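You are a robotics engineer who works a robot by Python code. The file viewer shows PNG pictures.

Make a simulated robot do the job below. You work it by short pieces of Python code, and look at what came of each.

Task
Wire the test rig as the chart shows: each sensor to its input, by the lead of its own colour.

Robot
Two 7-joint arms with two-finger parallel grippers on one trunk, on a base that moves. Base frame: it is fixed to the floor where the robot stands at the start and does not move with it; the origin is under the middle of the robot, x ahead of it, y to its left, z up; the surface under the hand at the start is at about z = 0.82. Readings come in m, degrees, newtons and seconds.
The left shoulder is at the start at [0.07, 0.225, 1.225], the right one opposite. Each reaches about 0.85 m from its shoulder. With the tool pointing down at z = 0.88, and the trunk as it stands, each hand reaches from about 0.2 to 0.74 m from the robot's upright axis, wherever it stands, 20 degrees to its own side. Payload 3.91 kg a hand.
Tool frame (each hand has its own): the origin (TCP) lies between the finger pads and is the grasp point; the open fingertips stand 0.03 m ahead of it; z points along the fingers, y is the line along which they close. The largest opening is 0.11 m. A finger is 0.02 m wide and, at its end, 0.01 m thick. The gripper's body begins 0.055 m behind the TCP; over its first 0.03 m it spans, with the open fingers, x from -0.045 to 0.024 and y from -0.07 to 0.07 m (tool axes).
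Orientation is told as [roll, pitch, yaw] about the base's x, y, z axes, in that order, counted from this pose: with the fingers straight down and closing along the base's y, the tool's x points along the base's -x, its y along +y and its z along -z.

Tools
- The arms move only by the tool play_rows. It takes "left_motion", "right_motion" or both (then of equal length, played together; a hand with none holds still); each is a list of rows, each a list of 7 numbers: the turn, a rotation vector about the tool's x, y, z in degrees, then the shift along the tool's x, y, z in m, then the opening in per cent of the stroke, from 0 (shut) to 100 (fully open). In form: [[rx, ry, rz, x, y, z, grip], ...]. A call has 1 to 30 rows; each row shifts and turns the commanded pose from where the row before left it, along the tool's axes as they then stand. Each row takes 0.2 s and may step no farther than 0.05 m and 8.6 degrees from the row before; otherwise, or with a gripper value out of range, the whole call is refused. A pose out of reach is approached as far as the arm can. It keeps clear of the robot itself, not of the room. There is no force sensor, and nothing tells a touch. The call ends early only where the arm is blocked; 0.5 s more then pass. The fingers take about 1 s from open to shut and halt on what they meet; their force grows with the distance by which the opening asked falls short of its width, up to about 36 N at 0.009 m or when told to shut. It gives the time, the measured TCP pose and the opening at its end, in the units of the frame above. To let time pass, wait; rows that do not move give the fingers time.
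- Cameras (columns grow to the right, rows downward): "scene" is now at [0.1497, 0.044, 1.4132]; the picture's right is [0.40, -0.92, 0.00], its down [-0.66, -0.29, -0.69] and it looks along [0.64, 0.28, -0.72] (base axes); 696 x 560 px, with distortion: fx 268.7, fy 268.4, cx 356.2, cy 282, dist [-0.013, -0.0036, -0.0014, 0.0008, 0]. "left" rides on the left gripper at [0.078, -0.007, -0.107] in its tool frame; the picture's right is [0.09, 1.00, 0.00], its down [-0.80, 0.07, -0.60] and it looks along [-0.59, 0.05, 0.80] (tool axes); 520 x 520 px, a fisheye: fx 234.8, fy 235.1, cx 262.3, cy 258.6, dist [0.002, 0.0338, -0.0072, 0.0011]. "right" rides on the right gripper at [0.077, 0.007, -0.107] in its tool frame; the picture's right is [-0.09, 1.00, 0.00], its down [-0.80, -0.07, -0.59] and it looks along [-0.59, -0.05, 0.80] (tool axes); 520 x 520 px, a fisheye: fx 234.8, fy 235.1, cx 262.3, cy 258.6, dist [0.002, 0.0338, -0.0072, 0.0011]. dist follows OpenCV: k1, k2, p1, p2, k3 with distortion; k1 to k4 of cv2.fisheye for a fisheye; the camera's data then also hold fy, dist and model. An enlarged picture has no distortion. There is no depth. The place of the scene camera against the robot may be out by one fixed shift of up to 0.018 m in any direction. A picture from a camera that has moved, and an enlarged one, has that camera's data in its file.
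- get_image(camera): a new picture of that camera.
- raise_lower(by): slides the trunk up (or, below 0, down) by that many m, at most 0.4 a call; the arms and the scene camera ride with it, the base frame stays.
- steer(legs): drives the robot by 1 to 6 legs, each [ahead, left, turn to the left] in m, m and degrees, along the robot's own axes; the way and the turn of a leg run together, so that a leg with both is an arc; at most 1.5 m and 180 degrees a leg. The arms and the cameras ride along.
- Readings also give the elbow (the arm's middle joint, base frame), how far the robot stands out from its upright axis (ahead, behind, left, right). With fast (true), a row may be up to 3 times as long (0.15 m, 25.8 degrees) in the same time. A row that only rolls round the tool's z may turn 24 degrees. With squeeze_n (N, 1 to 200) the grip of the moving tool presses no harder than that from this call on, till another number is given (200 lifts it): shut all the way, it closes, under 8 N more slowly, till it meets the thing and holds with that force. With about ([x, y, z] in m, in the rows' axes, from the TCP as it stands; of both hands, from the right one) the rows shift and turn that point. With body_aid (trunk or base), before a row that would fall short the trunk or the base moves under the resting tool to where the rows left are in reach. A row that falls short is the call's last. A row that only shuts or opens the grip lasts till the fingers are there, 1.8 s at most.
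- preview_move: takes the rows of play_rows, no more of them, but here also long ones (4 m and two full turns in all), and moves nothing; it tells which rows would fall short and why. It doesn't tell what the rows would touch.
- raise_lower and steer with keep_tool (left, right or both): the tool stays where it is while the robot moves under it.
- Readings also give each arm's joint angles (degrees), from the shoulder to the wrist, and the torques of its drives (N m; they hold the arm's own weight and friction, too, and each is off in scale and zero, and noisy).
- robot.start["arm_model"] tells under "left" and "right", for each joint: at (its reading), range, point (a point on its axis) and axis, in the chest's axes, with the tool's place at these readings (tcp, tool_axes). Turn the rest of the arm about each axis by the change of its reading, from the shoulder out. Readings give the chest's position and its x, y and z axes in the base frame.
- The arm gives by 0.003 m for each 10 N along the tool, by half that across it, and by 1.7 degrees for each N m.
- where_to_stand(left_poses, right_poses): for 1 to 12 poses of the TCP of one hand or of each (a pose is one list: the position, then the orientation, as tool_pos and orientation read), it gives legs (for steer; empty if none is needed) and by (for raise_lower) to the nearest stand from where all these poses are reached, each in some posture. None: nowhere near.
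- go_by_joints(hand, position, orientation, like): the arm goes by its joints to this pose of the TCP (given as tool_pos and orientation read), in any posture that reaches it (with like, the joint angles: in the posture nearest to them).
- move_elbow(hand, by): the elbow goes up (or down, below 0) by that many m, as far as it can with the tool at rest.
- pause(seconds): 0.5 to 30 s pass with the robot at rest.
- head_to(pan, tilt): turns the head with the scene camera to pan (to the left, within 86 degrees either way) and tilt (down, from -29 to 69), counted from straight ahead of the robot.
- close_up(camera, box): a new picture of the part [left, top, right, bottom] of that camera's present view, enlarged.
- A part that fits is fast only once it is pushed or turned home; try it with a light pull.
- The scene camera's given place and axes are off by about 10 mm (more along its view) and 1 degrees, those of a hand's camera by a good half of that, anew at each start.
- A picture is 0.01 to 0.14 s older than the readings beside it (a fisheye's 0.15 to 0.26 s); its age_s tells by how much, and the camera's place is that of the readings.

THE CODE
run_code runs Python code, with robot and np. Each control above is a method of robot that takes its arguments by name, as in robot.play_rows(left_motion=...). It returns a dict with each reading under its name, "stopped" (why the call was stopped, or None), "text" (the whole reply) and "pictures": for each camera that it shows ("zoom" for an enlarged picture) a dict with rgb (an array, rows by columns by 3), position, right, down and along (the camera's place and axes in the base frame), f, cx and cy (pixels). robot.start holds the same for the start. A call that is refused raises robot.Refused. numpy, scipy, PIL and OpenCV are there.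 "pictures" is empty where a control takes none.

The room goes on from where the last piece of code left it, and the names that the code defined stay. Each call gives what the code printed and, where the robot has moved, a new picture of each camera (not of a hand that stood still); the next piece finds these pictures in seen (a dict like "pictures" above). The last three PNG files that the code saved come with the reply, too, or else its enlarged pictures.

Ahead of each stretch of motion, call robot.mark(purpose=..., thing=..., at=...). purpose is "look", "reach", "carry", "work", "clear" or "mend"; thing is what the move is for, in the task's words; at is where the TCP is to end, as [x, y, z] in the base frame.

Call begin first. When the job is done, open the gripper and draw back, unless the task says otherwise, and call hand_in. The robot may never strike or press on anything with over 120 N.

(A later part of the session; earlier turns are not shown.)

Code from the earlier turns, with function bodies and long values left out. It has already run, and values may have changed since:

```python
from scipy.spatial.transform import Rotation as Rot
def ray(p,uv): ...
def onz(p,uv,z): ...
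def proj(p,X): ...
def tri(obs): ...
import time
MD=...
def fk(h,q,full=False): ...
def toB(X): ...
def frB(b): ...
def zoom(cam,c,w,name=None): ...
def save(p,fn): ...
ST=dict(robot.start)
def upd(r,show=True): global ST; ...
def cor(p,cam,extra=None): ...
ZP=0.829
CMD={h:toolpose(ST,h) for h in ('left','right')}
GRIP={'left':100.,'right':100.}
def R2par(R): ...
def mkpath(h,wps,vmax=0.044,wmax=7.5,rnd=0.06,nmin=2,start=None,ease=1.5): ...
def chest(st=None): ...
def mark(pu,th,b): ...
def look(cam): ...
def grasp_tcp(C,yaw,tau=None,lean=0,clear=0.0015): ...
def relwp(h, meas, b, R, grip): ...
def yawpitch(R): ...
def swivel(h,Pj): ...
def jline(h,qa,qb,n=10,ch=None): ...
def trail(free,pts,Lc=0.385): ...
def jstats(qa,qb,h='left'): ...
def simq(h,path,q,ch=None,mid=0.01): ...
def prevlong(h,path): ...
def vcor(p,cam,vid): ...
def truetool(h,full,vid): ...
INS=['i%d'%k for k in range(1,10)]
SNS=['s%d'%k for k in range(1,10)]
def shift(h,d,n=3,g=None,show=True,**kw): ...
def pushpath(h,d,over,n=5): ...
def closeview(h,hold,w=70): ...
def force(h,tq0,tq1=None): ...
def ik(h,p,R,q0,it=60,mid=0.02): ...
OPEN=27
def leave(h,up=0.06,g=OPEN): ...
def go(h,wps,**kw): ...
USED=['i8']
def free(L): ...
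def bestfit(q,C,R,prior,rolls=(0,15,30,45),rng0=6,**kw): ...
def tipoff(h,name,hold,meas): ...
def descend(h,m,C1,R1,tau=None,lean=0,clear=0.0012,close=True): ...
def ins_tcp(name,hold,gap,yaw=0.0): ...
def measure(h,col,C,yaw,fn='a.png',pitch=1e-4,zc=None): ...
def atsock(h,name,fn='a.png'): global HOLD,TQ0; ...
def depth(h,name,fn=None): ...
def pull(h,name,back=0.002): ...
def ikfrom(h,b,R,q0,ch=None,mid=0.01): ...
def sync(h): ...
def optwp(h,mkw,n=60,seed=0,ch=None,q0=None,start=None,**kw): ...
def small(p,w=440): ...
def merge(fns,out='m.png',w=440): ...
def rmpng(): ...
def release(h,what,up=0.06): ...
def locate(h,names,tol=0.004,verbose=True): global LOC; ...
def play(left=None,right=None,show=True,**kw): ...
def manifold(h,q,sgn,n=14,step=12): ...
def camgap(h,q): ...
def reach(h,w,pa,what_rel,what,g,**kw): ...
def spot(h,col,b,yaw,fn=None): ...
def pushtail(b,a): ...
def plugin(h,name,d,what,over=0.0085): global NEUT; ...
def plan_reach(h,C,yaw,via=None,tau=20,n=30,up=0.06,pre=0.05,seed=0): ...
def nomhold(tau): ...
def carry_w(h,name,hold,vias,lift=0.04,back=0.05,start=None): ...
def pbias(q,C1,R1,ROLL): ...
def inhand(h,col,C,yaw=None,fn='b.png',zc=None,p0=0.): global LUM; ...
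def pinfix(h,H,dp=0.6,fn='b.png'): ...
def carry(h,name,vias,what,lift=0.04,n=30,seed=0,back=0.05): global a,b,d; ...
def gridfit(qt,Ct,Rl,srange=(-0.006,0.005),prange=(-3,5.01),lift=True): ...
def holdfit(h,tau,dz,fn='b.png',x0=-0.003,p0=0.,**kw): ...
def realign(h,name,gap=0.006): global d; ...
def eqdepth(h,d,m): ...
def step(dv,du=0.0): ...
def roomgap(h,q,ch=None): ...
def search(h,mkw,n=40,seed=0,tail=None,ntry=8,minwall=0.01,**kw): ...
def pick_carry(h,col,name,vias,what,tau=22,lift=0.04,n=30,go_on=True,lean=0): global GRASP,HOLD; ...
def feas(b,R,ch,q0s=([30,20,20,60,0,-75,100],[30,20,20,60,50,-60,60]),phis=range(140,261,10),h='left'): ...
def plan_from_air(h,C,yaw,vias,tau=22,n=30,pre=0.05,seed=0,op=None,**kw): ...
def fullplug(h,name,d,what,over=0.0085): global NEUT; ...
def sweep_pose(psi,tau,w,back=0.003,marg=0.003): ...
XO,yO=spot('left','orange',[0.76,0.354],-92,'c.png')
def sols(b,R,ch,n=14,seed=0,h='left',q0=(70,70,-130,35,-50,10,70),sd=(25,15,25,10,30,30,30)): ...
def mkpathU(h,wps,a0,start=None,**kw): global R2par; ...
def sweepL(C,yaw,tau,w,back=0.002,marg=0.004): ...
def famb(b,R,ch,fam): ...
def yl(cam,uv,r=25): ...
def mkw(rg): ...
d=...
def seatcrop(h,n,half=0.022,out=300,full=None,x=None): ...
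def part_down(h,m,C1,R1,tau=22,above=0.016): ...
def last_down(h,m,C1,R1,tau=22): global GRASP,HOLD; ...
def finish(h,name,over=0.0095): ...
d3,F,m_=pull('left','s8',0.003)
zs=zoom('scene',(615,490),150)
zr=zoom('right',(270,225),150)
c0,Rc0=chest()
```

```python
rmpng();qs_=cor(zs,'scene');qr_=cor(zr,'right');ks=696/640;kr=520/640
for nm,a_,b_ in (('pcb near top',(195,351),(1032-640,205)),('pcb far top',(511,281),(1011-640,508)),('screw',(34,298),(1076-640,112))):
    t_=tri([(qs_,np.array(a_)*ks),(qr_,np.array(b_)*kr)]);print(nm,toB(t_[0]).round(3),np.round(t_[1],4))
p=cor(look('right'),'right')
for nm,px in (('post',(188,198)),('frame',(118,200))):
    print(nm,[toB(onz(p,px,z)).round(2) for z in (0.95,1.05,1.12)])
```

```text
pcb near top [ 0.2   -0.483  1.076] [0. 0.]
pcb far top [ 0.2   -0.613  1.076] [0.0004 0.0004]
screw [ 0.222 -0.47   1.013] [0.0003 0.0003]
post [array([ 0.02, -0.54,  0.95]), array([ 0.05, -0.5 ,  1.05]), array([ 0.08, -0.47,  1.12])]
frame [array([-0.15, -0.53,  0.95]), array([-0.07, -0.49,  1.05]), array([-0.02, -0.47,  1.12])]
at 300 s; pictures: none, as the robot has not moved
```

```python
DZ=0.15;TO=11;gO,RO=grasp_tcp(XO,-91,TO);print(gO)
b0=toB(CMD['left'][0]);a0=R2par(CMD['left'][1]);q0=np.array(ST['left_joint angles']);c0,Rc0=chest();chL=(c0-[0,0,DZ],Rc0)
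rg=np.random.default_rng(0);cands=[]
for i in range(30):
    w=[(b0+[-0.006,0,0.055],(a0[0],a0[1]+rg.uniform(0,6),0),OPEN),(np.array([0.80,0.0,1.05])+rg.uniform(-.04,.04,3)*[1,1.5,0.2],(rg.uniform(-65,-20),rg.uniform(15,35),rg.uniform(-5,22)),OPEN),(gO+[0.0,0,0.05+DZ],(-91,TO,0),OPEN)]
    pa=mkpath('left',w,rnd=[0.025,0.12]);pt=pa+mkpath('left',[(gO+[0,0,DZ],(-91,TO,0),OPEN)],start=pa[-1][:2],vmax=0.025,ease=0)
    q_,e,mg,ez,Q=simq('left',pt,q0);n_=len(pa)
    g1=min(roomgap('left',x)[0] for x in Q[:n_]);g2=min(roomgap('left',x,chL)[0] for x in Q[n_-1:]);cg=min(camgap('left',x) for x in Q)
    if e<0.001: cands.append((min(mg,12)+min(g2,0.05)*500+min(0,cg-0.075)*1000,w,pa,pt,Q,mg,cg,g1,g2))
cands.sort(key=lambda x:-x[0]);print(len(cands))
for s_,w,pa,pt,Q,mg,cg,g1,g2 in cands[:4]:
    print(round(s_,1),len(pa),round(mg),round(cg,3),round(g1,3),round(g2,3),Q[:,1].min().round(),Q[len(pa)-1].round(),Q[-1].round(),round(swivel('left',fk('left',Q[-1],True)[2])),prevlong('left',pt)[:100])
pr_,Rr_=CMD['right'];par=[(pr_+frB([0,0.04,0.12])*s,Rr_,100.) for s in np.linspace(0.125,1,8)];print(prevlong('right',par)[:200])
```

```text
[0.7581 0.3593 0.8522]
2
-20.1 22 3 0.06 0.067 -0.015 10.0 [  -8.   62.  116.   27.  -47. -100.  -94.] [ -12.   61.  111.   19.  -38.  -89. -101.] 156 left hand would fall short: row 25 (row 25: joint 3 at its end (1 is at the shoulder); short by 0.00
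-23.6 21 2 0.057 0.068 -0.015 9.0 [  -8.   61.  116.   27.  -46. -100.  -94.] [ -12.   61.  111.   19.  -38.  -89. -102.] 156 left hand would fall short: row 24 (row 24: joint 3 at its end (1 is at the shoulder); short by 0.00
every row is in reach
at 300 s; pictures: scene
```

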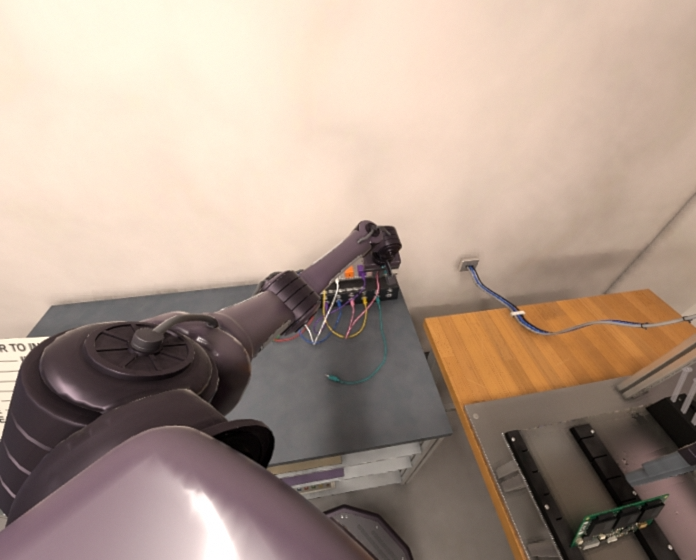

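```python
def tryO(TO,DZ,n=12,yawO=-91,seed=0,lean=0):
    gO,RO=grasp_tcp(XO,yawO,TO,lean);gO=gO+[0,0.002,0];chL=(c0-[0,0,DZ],Rc0);rg=np.random.default_rng(seed);cands=[]
    for i in range(n):
        w=[(b0+[-0.006,0,0.055],(a0[0],a0[1]+rg.uniform(0,6),0),OPEN),(np.array([0.79,0.0,1.04])+rg.uniform(-.04,.04,3)*[1,1.5,0.2],(rg.uniform(-65,-20),rg.uniform(8,30),rg.uniform(-5,15)),OPEN),(gO+[0.0,0,0.05+DZ],(yawO,TO,lean),OPEN)]
        pa=mkpath('left',w,rnd=[0.025,0.12]);pt=pa+mkpath('left',[(gO+[0,0,DZ],(yawO,TO,lean),OPEN)],start=pa[-1][:2],vmax=0.025,ease=0)
        q_,e,mg,ez,Q=simq('left',pt,q0);n_=len(pa)
        g1=min(roomgap('left',x)[0] for x in Q[:n_]);g2=min(roomgap('left',x,chL)[0] for x in Q[n_-1:]);cg=min(camgap('left',x) for x in Q)
        if e<0.001: cands.append((min(mg,12)+min(g2,g1,0.06)*500+min(0,cg-0.075)*1000,w,pa,pt,Q,mg,cg,g1,g2))
    cands.sort(key=lambda x:-x[0])
    if cands:
        s_,w,pa,pt,Q,mg,cg,g1,g2=cands[0]
        print(TO,DZ,yawO,'n',len(cands),'mg',round(mg),'cam',round(cg,3),'chart',round(g1,3),round(g2,3),Q[-1].round(),round(swivel('left',fk('left',Q[-1],True)[2])),prevlong('left',pt)[:70])
    else: print(TO,DZ,yawO,'none')
    return gO,cands
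for TO in (0,4):
    for DZ in (0.06,0.10):
        for yw in (-91,-75): tryO(TO,DZ,yawO=yw)
for z in (1.28,1.32):
    for TO in (0,4):
        b_,R_=ins_tcp('s6',nomhold(TO),-0.022);print(z,TO,[(x[0],x[2],x[3]) for x in feas(b_,R_,(c0+[0,0,z-c0[2]],Rc0),q0s=([45,25,0,40,-30,-75,80],),phis=range(130,201,15))])
```

```text
0 0.06 -91 n 10 mg 10 cam 0.147 chart 0.076 0.055 [ -7.  77. -70.  23. -22.  52.  28.] -2 every row is in reach
0 0.06 -75 n 10 mg 10 cam 0.147 chart 0.068 0.054 [ -7.  77. -68.  23. -23.  52.  43.] -2 every row is in reach
0 0.1 -91 n 10 mg 5 cam 0.145 chart 0.069 0.055 [-44.  84. -24.  33. -33.  48.  19.] 7 every row is in reach
0 0.1 -75 n 10 mg 5 cam 0.147 chart 0.065 0.054 [-42.  84. -24.  32. -35.  47.  33.] 8 every row is in reach
4 0.06 -91 n 10 mg 10 cam 0.147 chart 0.076 0.043 [ -7.  73. -76.  14.  -7.  61.  40.] -5 every row is in reach
4 0.06 -75 n 10 mg 10 cam 0.147 chart 0.066 0.046 [-11.  75. -67.  19. -14.  57.  49.] -2 every row is in reach
4 0.1 -91 n 10 mg 5 cam 0.145 chart 0.069 0.05 [-39.  84. -37.  31. -18.  55.  31.] 5 every row is in reach
4 0.1 -75 n 10 mg 5 cam 0.147 chart 0.061 0.05 [-44.  83. -25.  31. -28.  52.  37.] 7 every row is in reach
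1.28 0 [(130, 15, np.float64(0.121)), (145, 20, np.float64(0.116)), (160, 24, np.float64(0.107)), (175, 19, np.float64(0.085)), (190, 21, np.float64(0.062))]
1.28 4 [(130, 20, np.float64(0.133)), (145, 24, np.float64(0.126)), (160, 25, np.float64(0.114)), (175, 20, np.float64(0.087)), (190, 22, np.float64(0.065))]
1.32 0 [(130, 14, np.float64(0.119)), (145, 18, np.float64(0.114)), (160, 24, np.float64(0.105)), (175, 25, np.float64(0.086)), (190, 26, np.float64(0.072))]
1.32 4 [(130, 19, np.float64(0.133)), (145, 25, np.float64(0.126)), (160, 30, np.float64(0.113)), (175, 25, np.float64(0.087)), (190, 27, np.float64(0.072))]
at 300 s; pictures: scene
```

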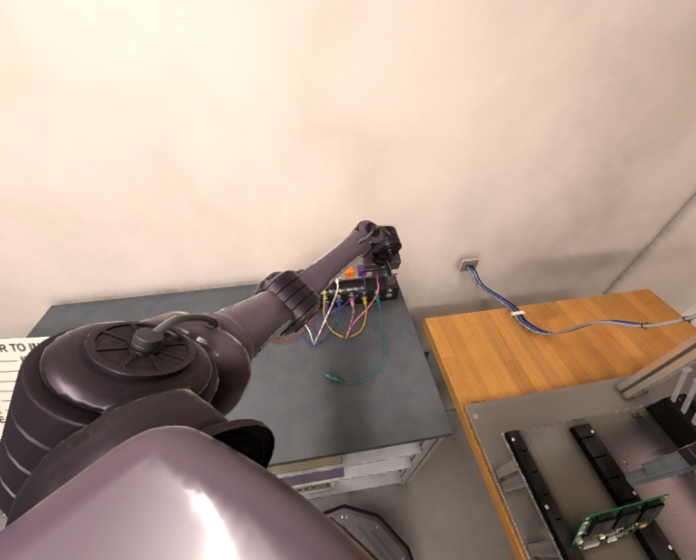

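```python
def circle(b,R,ch,q0,n=26,step=16,sgn=1,h='left'):
    c_,Rc=ch;p=Rc.T@(frB(b)-c_);Rr=Rc.T@R;q,e,_=ik(h,p,Rr,np.array(q0,float),it=60,mid=0.0);d0=None;lo,hi=MD[h]['rng'].T;out=[]
    if e>1e-3: return None
    for i in range(n):
        for k in range(4):
            pp,RR,Pj,A=fk(h,q,True);J=np.r_[np.cross(A,pp-Pj).T,0.3*A.T];nv=np.linalg.svd(J)[2][-1]
            nv*=np.sign(nv[4])*sgn if d0 is None else np.sign(nv@d0);d0=nv
            e=np.r_[p-pp,0.3*Rot.from_matrix(Rr@RR.T).as_rotvec()];q=q+nv*step/4+np.degrees(np.linalg.pinv(J)@e)
        Pj=fk(h,q,True)[2];out.append((round(swivel(h,Pj)),round(np.minimum(q-lo,hi-q).min()),round(float(roomgap(h,q,ch)[0]),3),q.round().astype(int).tolist(),toB(c_+Rc@Pj[3]).round(2).tolist()))
    return out
for TO,DZ in ((3,0.09),):
    gO,RO=grasp_tcp(XO,-91,TO);ch=(c0-[0,0,DZ],Rc0)
    for x in circle(gO,RO,ch,[0,50,100,35,10,-90,-140],n=32,sgn=-1): print(x)
```

```text
(-179, 30, 0.046, [-1, 49, 94, 33, -3, -85, -129], [0.49, 0.13, 1.11])
(175, 30, 0.034, [-4, 50, 96, 32, -15, -84, -119], [0.49, 0.14, 1.11])
(166, 26, 0.021, [-7, 52, 97, 28, -26, -82, -109], [0.49, 0.15, 1.12])
(151, 20, 0.008, [-10, 55, 97, 22, -35, -78, -99], [0.49, 0.17, 1.14])
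(116, 11, -0.001, [-14, 60, 95, 13, -41, -71, -92], [0.5, 0.18, 1.16])
(40, -1, -0.001, [-15, 67, 91, 1, -41, -64, -92], [0.51, 0.18, 1.19])
(11, -11, 0.008, [-14, 72, 90, -9, -34, -61, -100], [0.52, 0.18, 1.22])
(4, -17, 0.017, [-12, 75, 93, -15, -24, -61, -110], [0.53, 0.17, 1.23])
(3, -20, 0.027, [-11, 77, 97, -18, -13, -60, -120], [0.53, 0.17, 1.24])
(3, -22, 0.038, [-10, 78, 101, -20, -2, -60, -130], [0.53, 0.18, 1.25])
(3, -21, 0.048, [-8, 78, 105, -19, 9, -60, -141], [0.53, 0.18, 1.24])
(2, -18, 0.055, [-5, 76, 108, -16, 20, -60, -151], [0.53, 0.17, 1.24])
(-2, -13, 0.055, [0, 74, 107, -11, 30, -61, -161], [0.53, 0.17, 1.23])
(-17, -6, 0.055, [5, 70, 104, -4, 39, -63, -170], [0.53, 0.16, 1.21])
(-72, -1, 0.055, [9, 65, 99, 7, 43, -68, -173], [0.53, 0.14, 1.18])
(-131, 3, 0.055, [9, 59, 94, 17, 39, -75, -169], [0.53, 0.13, 1.15])
(-154, 11, 0.055, [6, 54, 92, 25, 31, -80, -161], [0.51, 0.13, 1.13])
(-165, 21, 0.055, [3, 51, 92, 30, 21, -83, -151], [0.5, 0.13, 1.12])
(-172, 31, 0.055, [1, 49, 93, 33, 9, -84, -141], [0.5, 0.13, 1.11])
(-179, 30, 0.047, [-1, 49, 94, 34, -2, -85, -130], [0.49, 0.13, 1.11])
(175, 30, 0.035, [-4, 50, 96, 32, -14, -84, -120], [0.49, 0.14, 1.11])
(167, 27, 0.022, [-6, 52, 97, 29, -25, -82, -109], [0.49, 0.15, 1.12])
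(153, 21, 0.009, [-10, 55, 97, 23, -34, -78, -100], [0.49, 0.16, 1.14])
(121, 12, -0.0, [-14, 60, 95, 14, -41, -72, -93], [0.5, 0.17, 1.16])
(46, 0, -0.001, [-15, 66, 91, 2, -42, -65, -92], [0.51, 0.18, 1.19])
(12, -10, 0.007, [-14, 72, 90, -8, -35, -61, -99], [0.52, 0.18, 1.22])
(4, -16, 0.017, [-12, 75, 92, -14, -25, -61, -109], [0.53, 0.18, 1.23])
(3, -20, 0.027, [-11, 77, 96, -18, -14, -60, -119], [0.53, 0.17, 1.24])
(3, -22, 0.037, [-10, 78, 101, -20, -3, -60, -129], [0.53, 0.18, 1.25])
(3, -21, 0.047, [-8, 78, 105, -19, 8, -60, -140], [0.53, 0.18, 1.25])
(2, -19, 0.055, [-5, 77, 107, -17, 19, -60, -150], [0.53, 0.17, 1.24])
(-1, -14, 0.055, [-1, 74, 108, -12, 30, -61, -160], [0.53, 0.17, 1.23])
at 300 s; pictures: none, as the robot has not moved
```

```python
for TO,DZ,off in ((3,0.09,0),(3,0.09,0.02),(8,0.11,0)):
    gO,RO=grasp_tcp(XO,-91,TO);gO=gO+[off,0,0];ch=(c0-[0,0,DZ],Rc0);print(TO,DZ,off)
    o_=circle(gO,RO,ch,[20,85,-95,35,-30,55,25],n=26,sgn=-1)
    for x in o_ or []:
        if x[1]>0: print('  ',x)
```

```text
3 0.09 0
   (1, 31, 0.032, [-19, 85, -74, 33, 10, 54, 57], [0.53, 0.17, 1.24])
   (2, 32, 0.037, [-26, 85, -63, 34, 3, 54, 51], [0.53, 0.18, 1.25])
   (3, 31, 0.044, [-31, 85, -53, 33, -5, 54, 43], [0.53, 0.18, 1.25])
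   (4, 30, 0.052, [-32, 84, -47, 32, -16, 54, 34], [0.53, 0.18, 1.24])
   (3, 26, 0.055, [-25, 82, -47, 28, -26, 54, 24], [0.53, 0.17, 1.23])
   (-1, 21, 0.055, [-16, 80, -52, 23, -34, 54, 16], [0.53, 0.17, 1.22])
   (-14, 15, 0.055, [-7, 77, -59, 17, -39, 55, 10], [0.53, 0.16, 1.21])
   (-51, 8, 0.055, [2, 74, -68, 10, -42, 58, 7], [0.53, 0.15, 1.19])
   (91, 3, -0.001, [-16, 70, -91, 5, 42, 61, 89], [0.5, 0.18, 1.17])
   (24, 14, 0.005, [-12, 76, -97, 16, 40, 55, 86], [0.52, 0.18, 1.2])
   (5, 23, 0.013, [-9, 81, -98, 25, 32, 54, 78], [0.53, 0.17, 1.22])
   (1, 28, 0.022, [-10, 83, -91, 30, 23, 54, 69], [0.53, 0.17, 1.24])
   (1, 30, 0.028, [-15, 85, -81, 32, 15, 54, 61], [0.53, 0.17, 1.24])
   (2, 31, 0.034, [-22, 85, -70, 33, 8, 54, 55], [0.53, 0.17, 1.25])
   (3, 32, 0.039, [-28, 85, -60, 34, 0, 54, 48], [0.53, 0.18, 1.25])
   (4, 31, 0.046, [-32, 84, -50, 33, -9, 54, 40], [0.53, 0.18, 1.25])
   (4, 29, 0.055, [-30, 83, -46, 31, -19, 54, 30], [0.53, 0.18, 1.24])
3 0.09 0.02
   (-12, 13, 0.064, [0, 76, -81, 15, -14, 62, 36], [0.53, 0.16, 1.2])
   (-118, 2, 0.07, [4, 70, -84, 4, -18, 67, 32], [0.53, 0.15, 1.17])
   (67, 6, 0.031, [-7, 72, -89, 8, 19, 65, 67], [0.52, 0.17, 1.18])
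   (10, 15, 0.04, [-5, 77, -87, 17, 10, 62, 59], [0.53, 0.17, 1.2])
   (2, 17, 0.051, [-4, 78, -83, 19, -1, 61, 48], [0.53, 0.16, 1.21])
   (-7, 14, 0.062, [-1, 77, -81, 16, -12, 62, 38], [0.53, 0.16, 1.2])
   (-77, 5, 0.07, [3, 72, -83, 7, -19, 65, 31], [0.53, 0.15, 1.18])
   (113, 3, 0.031, [-7, 71, -88, 5, 19, 67, 67], [0.51, 0.16, 1.17])
   (15, 13, 0.037, [-6, 76, -88, 15, 13, 62, 61], [0.52, 0.17, 1.2])
   (4, 17, 0.048, [-4, 78, -84, 19, 2, 61, 51], [0.53, 0.16, 1.21])
   (-4, 15, 0.059, [-2, 77, -81, 17, -9, 62, 40], [0.53, 0.16, 1.2])
   (-40, 8, 0.069, [2, 74, -82, 10, -18, 64, 32], [0.53, 0.15, 1.19])
   (22, 12, 0.035, [-6, 75, -89, 14, 16, 63, 64], [0.52, 0.17, 1.19])
   (6, 16, 0.045, [-5, 78, -85, 18, 5, 61, 54], [0.53, 0.17, 1.21])
   (-1, 16, 0.056, [-3, 78, -82, 18, -6, 61, 43], [0.53, 0.16, 1.21])
   (-21, 11, 0.067, [1, 75, -81, 13, -16, 63, 34], [0.53, 0.15, 1.19])
8 0.11 0
   (14, 20, 0.002, [-29, 80, -67, 22, 27, 62, 70], [0.52, 0.18, 1.21])
   (9, 24, 0.009, [-35, 82, -58, 26, 19, 62, 62], [0.52, 0.18, 1.22])
   (7, 25, 0.016, [-41, 83, -48, 29, 11, 61, 55], [0.52, 0.18, 1.22])
   (6, 21, 0.025, [-45, 83, -40, 30, 1, 61, 46], [0.52, 0.18, 1.23])
   (5, 23, 0.035, [-43, 83, -36, 29, -10, 61, 36], [0.52, 0.18, 1.22])
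   (3, 24, 0.043, [-35, 82, -40, 26, -20, 62, 28], [0.52, 0.18, 1.22])
   (-2, 20, 0.05, [-25, 81, -47, 22, -27, 62, 21], [0.53, 0.17, 1.21])
   (-13, 16, 0.055, [-14, 79, -56, 18, -32, 64, 16], [0.53, 0.17, 1.2])
   (-42, 9, 0.055, [-5, 76, -65, 11, -35, 66, 13], [0.53, 0.16, 1.18])
   (58, 9, -0.007, [-23, 74, -75, 11, 36, 66, 78], [0.51, 0.18, 1.17])
   (19, 18, -0.0, [-27, 79, -70, 20, 30, 63, 72], [0.52, 0.18, 1.2])
   (10, 23, 0.007, [-33, 82, -61, 25, 22, 62, 65], [0.52, 0.18, 1.21])
   (8, 26, 0.014, [-39, 83, -52, 28, 14, 62, 58], [0.52, 0.18, 1.22])
   (7, 22, 0.021, [-44, 83, -42, 29, 5, 61, 50], [0.52, 0.18, 1.22])
   (6, 21, 0.031, [-45, 83, -37, 29, -6, 61, 40], [0.52, 0.18, 1.22])
   (4, 25, 0.041, [-38, 82, -38, 27, -16, 62, 31], [0.52, 0.18, 1.22])
   (0, 22, 0.048, [-28, 81, -45, 24, -24, 62, 24], [0.53, 0.18, 1.21])
   (-8, 17, 0.054, [-18, 80, -53, 19, -30, 63, 18], [0.53, 0.17, 1.2])
at 300 s; pictures: none, as the robot has not moved
```

```python
rmpng();DZ=0.09;TO=5;gO,RO=grasp_tcp(XO,-91,TO)
release('left','pink plug in the pink sensor',0.06);mark('reach','orange lead, near plug',gO)
r=go('left',[(b0+[-0.006,0,0.05],(0,22,0),OPEN),(b0+[-0.02,0.04,0.075],(-20,18,0),OPEN)],rnd=0.02)
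if r:
    manifold('left',ST['left_joint angles'],-1,n=7,step=20)
    r=upd(robot.move_elbow(hand='left',by=float(1.345-ST['left_elbow'][2])));sync('left')
```

```text
t 304.0 stopped None
  left B [ 0.8393 -0.2934  1.0318] ori [  0.     -18.2    -19.9846] w 0.0295 q [40.8, 33.0, 1.2, 56.0, -70.7, -68.7, 84.2] elb [ 0.5468 -0.052   1.2027]
  robot B [ 0.085  -0.1028] -51.3 chest z 1.3786
   left meas-cmd mm [ 1.1 -0.1 -2.7]
-1 [ 44.  38. -11.  54. -74. -59.  94.] [ 0.561 -0.044  1.223]
-1 [ 49.  43. -25.  54. -74. -49. 101.] [ 0.574 -0.035  1.246]
-1 [ 55.  47. -40.  55. -73. -39. 108.] [ 0.585 -0.029  1.268]
-1 [ 61.  50. -55.  56. -71. -30. 113.] [ 0.593 -0.025  1.291]
-1 [ 69.  52. -70.  57. -69. -22. 119.] [ 0.599 -0.025  1.313]
-1 [ 77.  53. -86.  58. -65. -14. 124.] [ 0.603 -0.027  1.336]
-1 [  85.   52. -101.   60.  -61.   -7.  130.] [ 0.605 -0.032  1.358]
t 306.6 stopped None
  left B [ 0.8394 -0.2927  1.0331] ori [  0.     -18.2    -19.9846] w 0.0295 q [81.2, 52.6, -93.4, 59.2, -63.6, -10.5, 126.9] elb [ 0.6048 -0.0272  1.3457]
  robot B [ 0.085  -0.1028] -51.3 chest z 1.3794
at 307 s; pictures: scene, left
```

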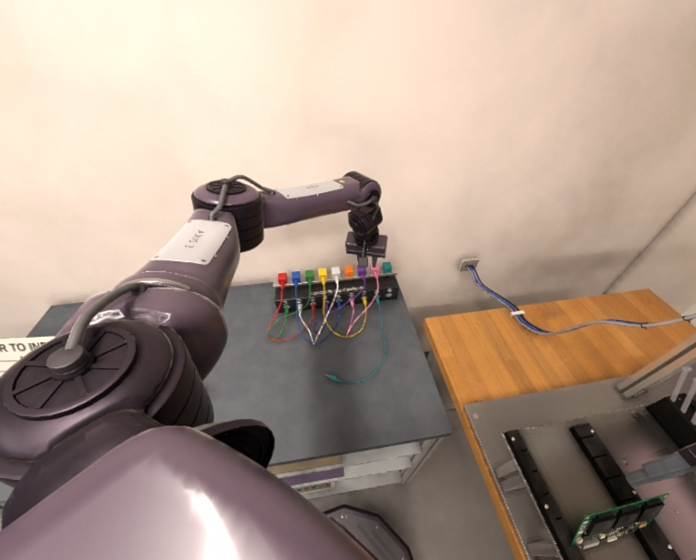

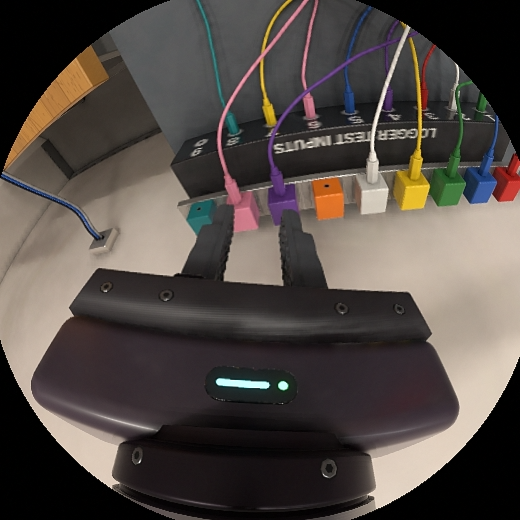

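```python
rmpng();time.sleep(0.5);m=locate('left',free(INS)+free(SNS))
ims=[seatcrop('left',n) for n in ['s4','s5','s7','s8']];save(np.hstack(ims),'m.png')
q0=np.array(ST['left_joint angles']);c0,Rc0=chest();chL=(c0-[0,0,DZ],Rc0)
gO=gO+[0,0.002,0]
pa=mkpath('left',[([0.80,0.05,1.03],(-62,10,0),OPEN),(gO+[0,0,0.05+DZ],(-91,TO,0),OPEN)],rnd=0.15)
pt=pa+mkpath('left',[(gO+[0,0,DZ],(-91,TO,0),OPEN)],start=pa[-1][:2],vmax=0.025,ease=0)
q_,e,mg,ez,Q=simq('left',pt,q0);n_=len(pa);print(n_,e,mg,ez,[round(roomgap('left',x)[0],3) for x in Q[n_-6:n_]],[round(roomgap('left',x,chL)[0],3) for x in Q[n_-1:]],Q[n_-1].round(),Q[-1].round());print(prevlong('left',pt)[:200])
```

```text
locate ['i9', 's6', 's9'] res [0.3 0.  0.2] corr [-0.4  0.   0.3 -0.4  0.4  1.1]
18 0.16512714758055652 0.0 1.3473608668508605 [np.float64(0.125), np.float64(0.106), np.float64(0.102), np.float64(0.076), np.float64(0.07), np.float64(0.069)] [np.float64(0.062), np.float64(0.054), np.float64(0.05), np.float64(0.069)] [  61.   96. -138.   39.  -18.   56.   32.] [  73.   95. -147.   39.    1.   56.   47.]
left hand would fall short: row 20, 21 (row 20: joint 3 at its end (1 is at the shoulder); short by 0.017 m and 0.0 degrees; another posture of the arm reaches the last pose; with body_aid the robot l
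at 307 s; pictures: scene, m.png
```

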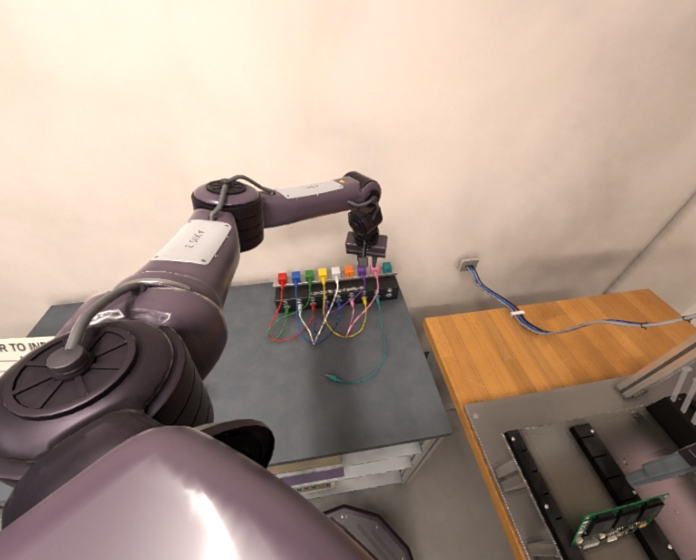

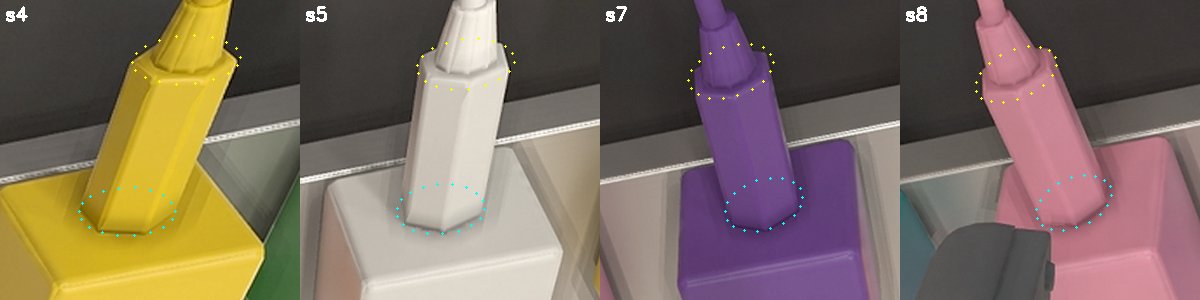

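```python
rmpng();rg=np.random.default_rng(0);cands=[]
for i in range(70):
    TO_=rg.uniform(2,9);DZ_=rg.uniform(0.07,0.11);yw=rg.uniform(-100,-82)
    g_,R_=grasp_tcp(XO,yw,TO_);g_=g_+[0,0.002,0];chL=(c0-[0,0,DZ_],Rc0)
    w=[(np.array([rg.uniform(0.72,0.90),rg.uniform(0.0,0.2),rg.uniform(1.0,1.05)]),(rg.uniform(-90,-40),rg.uniform(0,25),rg.uniform(-15,15)),OPEN),(g_+[0,0,0.04+DZ_],(yw,TO_,0),OPEN)]
    pa=mkpath('left',w,rnd=0.15);pt=pa+mkpath('left',[(g_+[0,0,DZ_],(yw,TO_,0),OPEN)],start=pa[-1][:2],vmax=0.025,ease=0)
    q_,e,mg,ez,Q=simq('left',pt,q0);n_=len(pa)
    if e>0.001: continue
    g1=min(roomgap('left',x)[0] for x in Q[:n_]);g2=min(roomgap('left',x,chL)[0] for x in Q[n_-1:])
    cands.append((min(mg,14)+min(g1,g2,0.055)*400-0.3*abs(np.diff(Q,axis=0)).max()-0.2*n_,w,pa,pt,Q,mg,g1,g2,TO_,DZ_,yw))
cands.sort(key=lambda x:-x[0]);print(len(cands))
for s_,w,pa,pt,Q,mg,g1,g2,TO_,DZ_,yw in cands[:8]:
    print(round(s_,1),len(pa),round(mg),round(g1,3),round(g2,3),'tau',round(TO_),'dz',round(DZ_,3),round(yw),np.round(w[0][0],2),np.round(w[0][1]),Q[-1].round(),abs(np.diff(Q,axis=0)).max().round(),prevlong('left',pt)[:60])
```

```text
1
-8.2 18 6 0.071 0.015 tau 2 dz 0.077 -84 [0.86 0.11 1.01] [-62.   0.   6.] [ -7.  78. -98.  22.  29.  54.  82.] 55.0 every row is in reach
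at 307 s; pictures: scene
```

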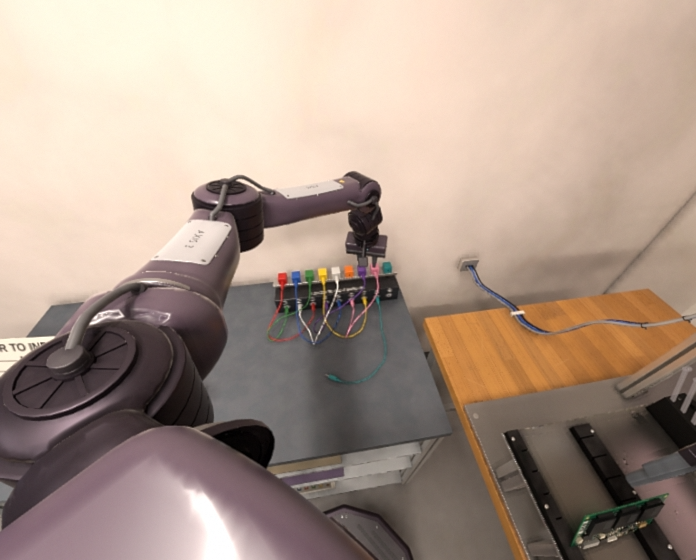

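```python
rmpng();rg=np.random.default_rng(0);cands=[]
for i in range(50):
    TO_=rg.uniform(3,12);DZ_=rg.uniform(0.14,0.20);yw=-91
    g_,R_=grasp_tcp(XO,yw,TO_);g_=g_+[0,0.002,0];chL=(c0-[0,0,DZ_],Rc0)
    w=[(np.array([rg.uniform(0.76,0.86),rg.uniform(0.0,0.15),rg.uniform(1.03,1.07)]),(rg.uniform(-75,-50),rg.uniform(5,18),rg.uniform(-5,5)),OPEN),(g_+[0,0,0.04+DZ_],(yw,TO_,0),OPEN)]
    pa=mkpath('left',w,rnd=0.15);pt=pa+mkpath('left',[(g_+[0,0,DZ_],(yw,TO_,0),OPEN)],start=pa[-1][:2],vmax=0.025,ease=0)
    q_,e,mg,ez,Q=simq('left',pt,q0);n_=len(pa)
    if e>0.001: continue
    g1=min(roomgap('left',x)[0] for x in Q[:n_]);g2=min(roomgap('left',x,chL)[0] for x in Q[n_-1:])
    cands.append((min(mg,14)+min(g1,g2,0.055)*400-0.3*abs(np.diff(Q,axis=0)).max()-0.2*n_-DZ_*30,w,pa,pt,Q,mg,g1,g2,TO_,DZ_,yw))
cands.sort(key=lambda x:-x[0]);print(len(cands))
for s_,w,pa,pt,Q,mg,g1,g2,TO_,DZ_,yw in cands[:8]:
    print(round(s_,1),len(pa),round(mg),round(g1,3),round(g2,3),'tau',round(TO_),'dz',round(DZ_,3),round(yw),np.round(w[0][0],2),np.round(w[0][1]),Q[-1].round(),abs(np.diff(Q,axis=0)).max().round(),prevlong('left',pt)[:60])
```

```text
44
24.6 18 18 0.07 0.055 tau 4 dz 0.161 -91 [0.81 0.06 1.03] [-70.  17.  -3.] [  65.   97. -128.   37.  -41.   52.   12.] 10.0 every row is in reach
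24.0 18 13 0.069 0.055 tau 4 dz 0.157 -91 [0.82 0.08 1.06] [-61.   9.  -1.] [  65.   97. -131.   37.  -38.   53.   15.] 10.0 every row is in reach
23.9 18 14 0.074 0.055 tau 4 dz 0.179 -91 [0.79 0.11 1.07] [-72.  16.  -4.] [  59.   99. -119.   37.  -48.   51.    7.] 10.0 every row is in reach
23.9 18 19 0.072 0.055 tau 5 dz 0.172 -91 [0.8  0.14 1.03] [-57.  13.  -5.] [  61.   98. -125.   36.  -41.   55.   11.] 11.0 every row is in reach
23.8 18 15 0.071 0.054 tau 6 dz 0.165 -91 [0.81 0.02 1.05] [-75.  15.   4.] [  66.   97. -132.   36.  -37.   57.   15.] 11.0 every row is in reach
23.8 18 17 0.075 0.055 tau 4 dz 0.182 -91 [0.84 0.15 1.06] [-64.  18.   5.] [  61.   98. -120.   35.  -49.   51.    5.] 11.0 every row is in reach
23.7 18 17 0.076 0.055 tau 4 dz 0.183 -91 [0.81 0.05 1.05] [-53.  17.  -1.] [  59.   98. -118.   36.  -49.   51.    5.] 11.0 every row is in reach
23.7 18 21 0.074 0.055 tau 6 dz 0.18 -91 [0.78 0.14 1.04] [-72.  13.   4.] [  60.   98. -122.   35.  -45.   55.    8.] 11.0 every row is in reach
at 307 s; pictures: scene
```

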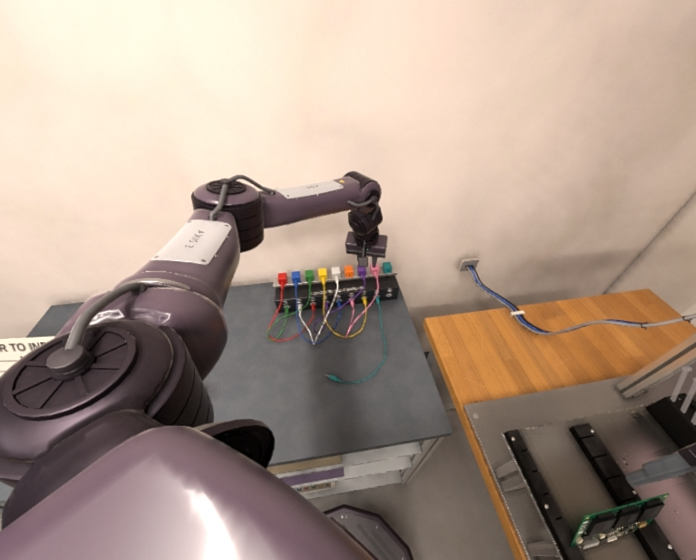

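```python
s_,w,pa,pt,Q,mg,g1,g2,TO,DZ,yw=cands[3];print(TO,DZ)
ar=R2par(CMD['right'][1]);par=mkpath('right',[(toB(CMD['right'][0])+[0,0.04,0.11],tuple(ar),100.)],nmin=12);print(prevlong('right',par)[:100])
play(left=pa,right=par)
q_=np.array(ST['left_joint angles']);c0,Rc0=chest();print(roomgap('left',q_),[round(roomgap('left',q_,(c0-[0,0,z],Rc0))[0],3) for z in (0.06,0.12,DZ,DZ+0.04)])
```

```text
5.395172450630634 0.17233606445733124
every row is in reach
t 310.6 stopped None
  left B [0.7593 0.3598 1.0642] ori [ -0.3     -5.2    -91.1846] w 0.0295 q [49.4, 100.1, -104.6, 34.7, -57.8, 52.2, -2.1] elb [0.5198 0.1914 1.3982]
  right B [ 0.1659 -0.4143  1.3744] ori [  0.       0.     -85.2846] w 0.1101 q [162.9, 40.1, -109.2, 129.0, -80.1, 60.7, -151.4] elb [-0.1382 -0.4666  1.6104]
  robot B [ 0.085  -0.1028] -51.3 chest z 1.3783
   left meas-cmd mm [1.2 1.4 0.2]
   right meas-cmd mm [-0.5  0.8 -1.6]
(np.float64(0.07049643385003519), np.float64(0.20882590019831626)) [np.float64(0.067), np.float64(0.074), np.float64(0.067), np.float64(0.054)]
at 311 s; pictures: scene, right, left
```

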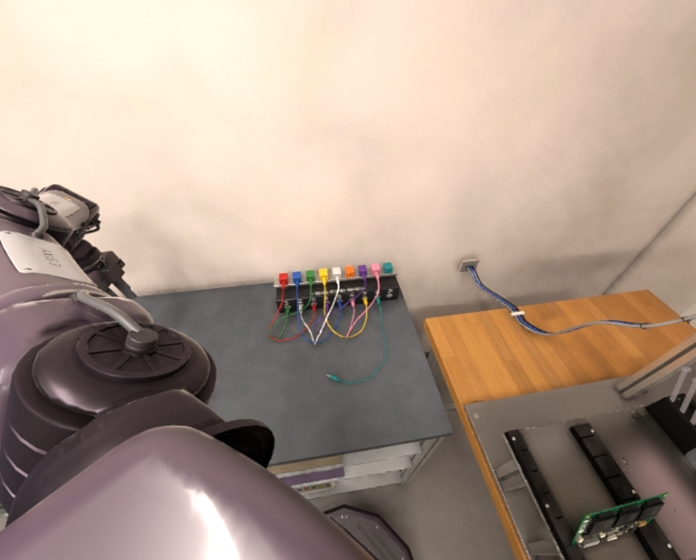

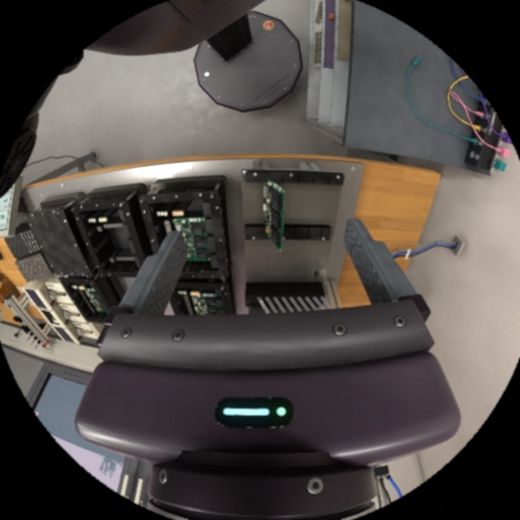

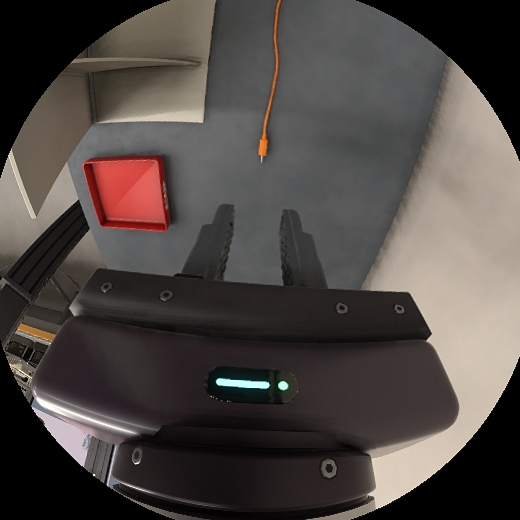

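```python
rmpng();qf=cor(look('left'),'left');pc=proj(qf,frB([0.625,0.38,1.095]));print(pc,proj(qf,frB([0.665,0.38,0.82])))
d_=ray(qf,(35,217));t_=(frB([0.625,0.38,1.095])-qf['position']);print('miss',np.linalg.norm(np.cross(t_,d_)),toB(qf['position']+d_*(t_@d_)))
if np.linalg.norm(np.cross(t_,d_))<0.02:
    r=upd(robot.raise_lower(by=-float(DZ)));sync('left');sync('right')
    time.sleep(0.6);LUM=False;m,C1,R1,ROLL,q=measure('left','orange',XO,-92);merge(['a.png'],w=400)
```

```text
[ 19.361 237.178] [199.4115 124.0614]
miss 0.014736682943601385 [0.6309 0.3851 1.0825]
t 313.2 stopped None
  left B [0.7574 0.3598 0.8933] ori [ -0.3     -5.2    -91.0846] w 0.0295 q [48.8, 100.4, -104.0, 35.1, -57.8, 52.2, -2.0] elb [0.5193 0.1966 1.2233]
  robot B [ 0.085  -0.1028] -51.3 chest z 1.2064
locate [] res None corr [-0.  -0.  -0.  -0.9 -0.1 -0.9]
plug [0.7586 0.3509 0.8254] [-91.8  -0. ] roll -19 med 0.19 220 42 | free z [0.7586 0.3507 0.825 ] [-91.8  -0.3] 0.19
tool z true/read/cam/cmd [0.8927 0.8933 0.892  0.8927]
at 313 s; pictures: scene, right, left, m.png
```

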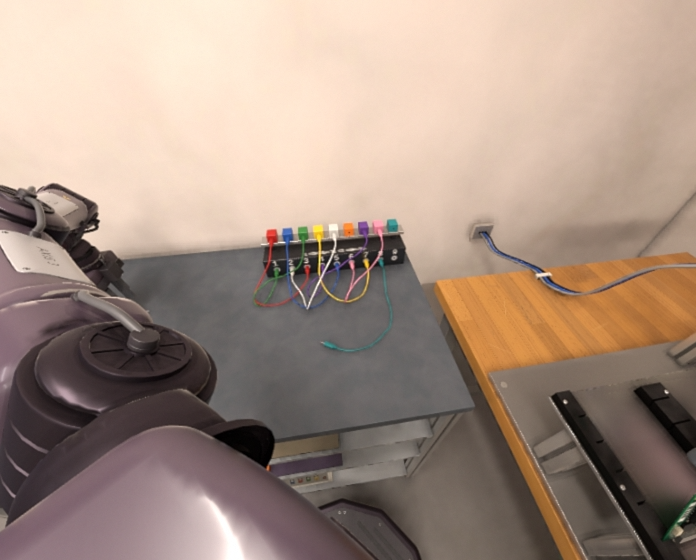

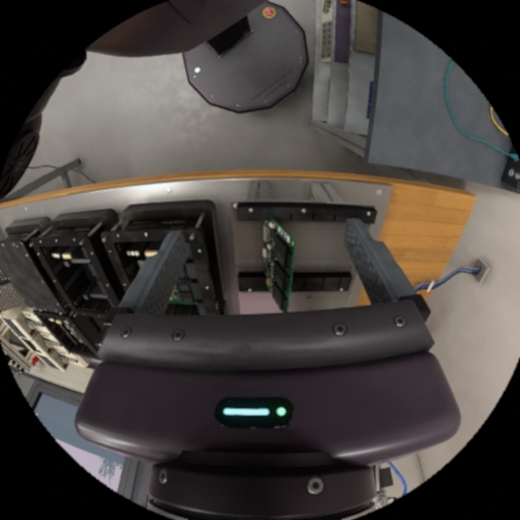

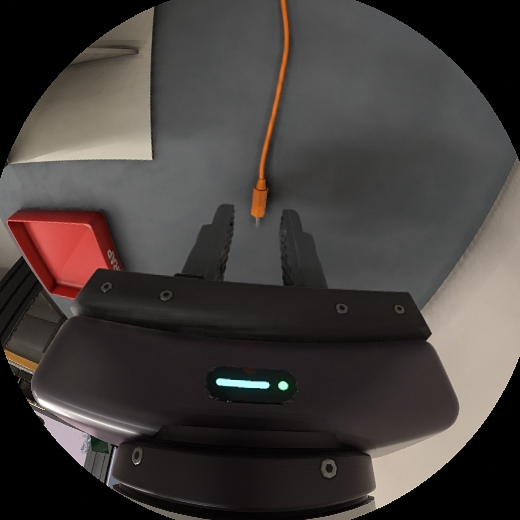

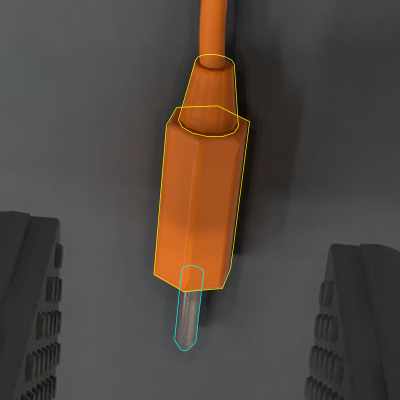

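```python
rmpng();Cg=C1-R1[:,0]*0.001
g,R=grasp_tcp(Cg,yawpitch(R1)[0],TO,0,0.0012);w=relwp('left',m,g,R,GRIP['left'])
pa=mkpath('left',[(np.r_[w[0][:2],w[0][2]+0.02],w[1],w[2]),w],vmax=0.02,rnd=0.01)
q_,e,mg,ez,Q=simq('left',pa,np.array(ST['left_joint angles']));t=prevlong('left',pa);print(e,mg,roomgap('left',q_),t[:100])
if 'every row' in t and roomgap('left',q_)[0]>0.035:
    play(left=pa+[(pa[-1][0],pa[-1][1],w[2]),(pa[-1][0],pa[-1][1],0.)]);time.sleep(0.6)
    mm=locate('left',[]);GRASP=(R2par(mm[1])[1],mm[0][2]-ZP);print(GRASP,CMD['left'][0][2],ST['left_tool_pos'][2],roomgap('left',np.array(ST['left_joint angles'])))
    HOLD=holdfit('left',*GRASP)
```

```text
4.0752533151685877e-16 25.802310500231314 (np.float64(0.05579173730482389), np.float64(0.20511795675952038)) every row is in reach
t 315.3 stopped None
  left B [0.7598 0.3584 0.8512] ori [ -0.1     -5.3    -92.0846] w 0.0106 q [58.2, 98.8, -120.2, 37.8, -43.6, 53.2, 8.6] elb [0.5205 0.1925 1.2127]
  robot B [ 0.085  -0.1028] -51.3 chest z 1.2063
   left meas-cmd mm [ 1.   1.2 -0.2]
locate [] res None corr [-0.  -0.  -0.   0.6 -0.3  0.1]
(np.float64(5.2777789061211555), np.float64(0.026056487028220054)) 0.8513940509369796 0.8512 (np.float64(0.05455752993383846), np.float64(0.20831188372471166))
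grid [(53, 1.6, 0.0, 36), (52, 1.6, 0.0, 40), (52, 1.6, 0.0, 44), (52, 1.6, 0.5, 40)]
hold centre [-0.0045 -0.      0.0265] pitch 0.0 roll 38 tip [-0.03    0.0001  0.0289] 0.39 36
at 315 s; pictures: scene, left, b.png
```

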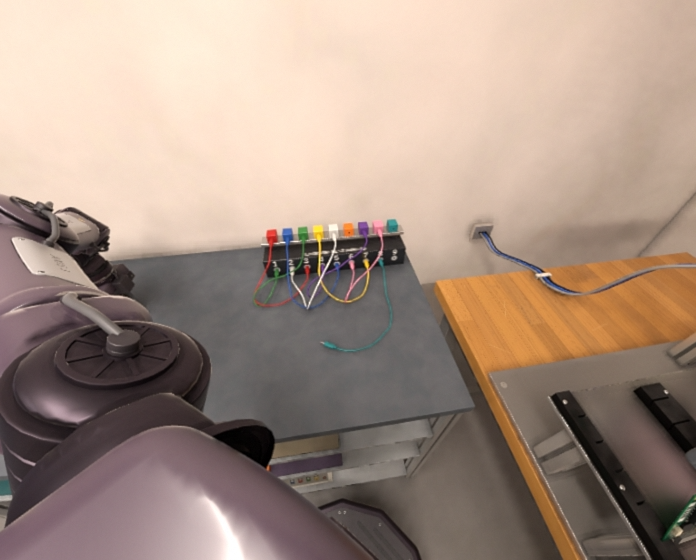

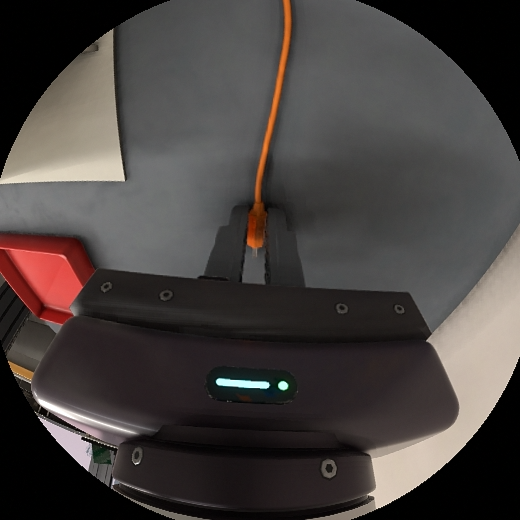

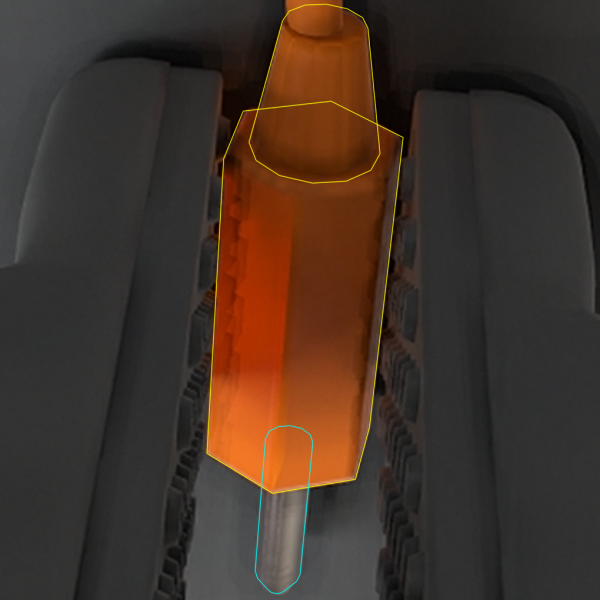

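```python
rmpng();b,R=ins_tcp('s6',HOLD,0.008);a=tuple(R2par(R));print(b,a)
mark('carry','orange lead, plug to the orange sensor',b)
r=upd(robot.raise_lower(by=0.115));sync('left');sync('right')
def mkw(rg):
    j=lambda v:np.array(v)+rg.uniform(-.012,.012,3)
    return [(j([0.715,0.15,1.04]),(rg.uniform(-85,-65),rg.uniform(0,12),rg.uniform(-10,4)),0),(j([0.645,-0.13,1.04]),(rg.uniform(-55,-30),rg.uniform(0,15),rg.uniform(-8,8)),0),(b+[-0.075,0,0.025],(rg.uniform(-14,-4),a[1]+rg.uniform(0,5),0),0),(b,a,0)]
o=search('left',mkw,30,0,tail=pushtail(b,a),rnd=[0.12,0.1,0.04])
if o:
    pts=[toB(CMD['left'][0])]+[toB(p) for p,_,_ in o[1]];print([trail([0.767,0.746],pts[:k]) for k in range(4,len(pts)+1,3)],trail([0.767,0.746],pts))
```

```text
[ 0.8476 -0.2424  0.9573] (np.float64(-0.11181576117263603), np.float64(5.277641680087477), np.float64(-7.485579266124663e-09))
t 317.3 stopped None
  left B [0.7606 0.3571 0.9652] ori [  0.      -5.3    -92.1846] w 0.0106 q [59.1, 98.8, -120.9, 37.9, -43.6, 52.9, 8.5] elb [0.5186 0.1895 1.328 ]
  robot B [ 0.085  -0.1028] -51.3 chest z 1.3217
path 20 rows, margin 8 camgap 0.136 elbow z 1.27 chart,wall [0.07  0.108] q end [  82.   42. -103.   33.  -71.    8.  135.] [[-85.0, 10.0, 3.0], [-32.0, 12.0, -8.0], [-5.0, 5.0, 0.0], [-0.0, 5.0, -0.0]]
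[(array([0.764, 0.64 ]), 87), (array([0.753, 0.501]), 84), (array([0.737, 0.369]), 82), (array([0.719, 0.256]), 81), (array([0.71 , 0.169]), 90), (array([0.717, 0.112]), 105)] (array([0.719, 0.105]), 110)
at 317 s; pictures: scene, right, left
```

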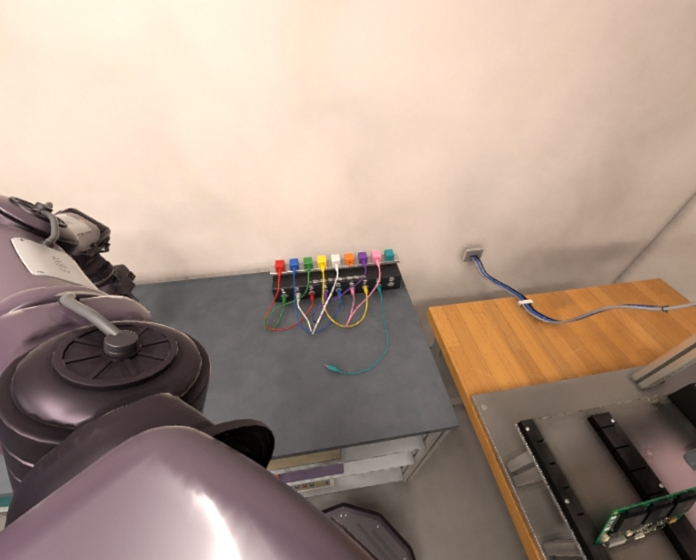

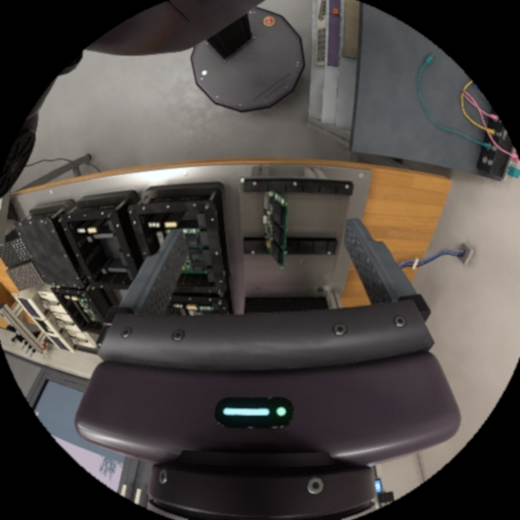

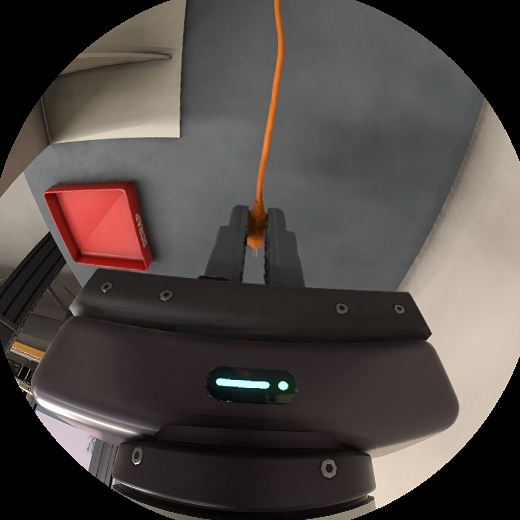

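```python
rmpng();print(o[2][-3:].round());play(left=o[1]);d=atsock('left','s6');merge(['a.png'],w=450)
```

```text
[[  82.   42. -103.   33.  -71.    8.  135.]
 [  82.   34. -110.   18.  -71.   18.  131.]
 [  83.   30. -136.   16.  -60.   40.  144.]]
t 321.6 stopped None
  left B [ 0.8477 -0.2413  0.9598] ori [-0.4    -5.3     0.1154] w 0.0105 q [79.6, 45.3, -92.0, 36.3, -74.0, -0.2, 132.9] elb [ 0.5999 -0.0647  1.282 ]
  robot B [ 0.085  -0.1028] -51.3 chest z 1.3229
   left meas-cmd mm [0.2 1.1 2.5]
locate ['s6', 's9'] res [0.2 0.5] corr [ 0.2 -0.3  0.9 -0.3 -2.2 -3. ]
in-hand tip change mm [ 0.05 -0.21 -0.  ] 0.91 42
s6 tip-socket mm [-9.82 -1.03  2.94] axis yaw,pitch [0.23 0.17] meas-cmd [-1.9 -0.9  2.8]
at 322 s; pictures: scene, left, m.png
```

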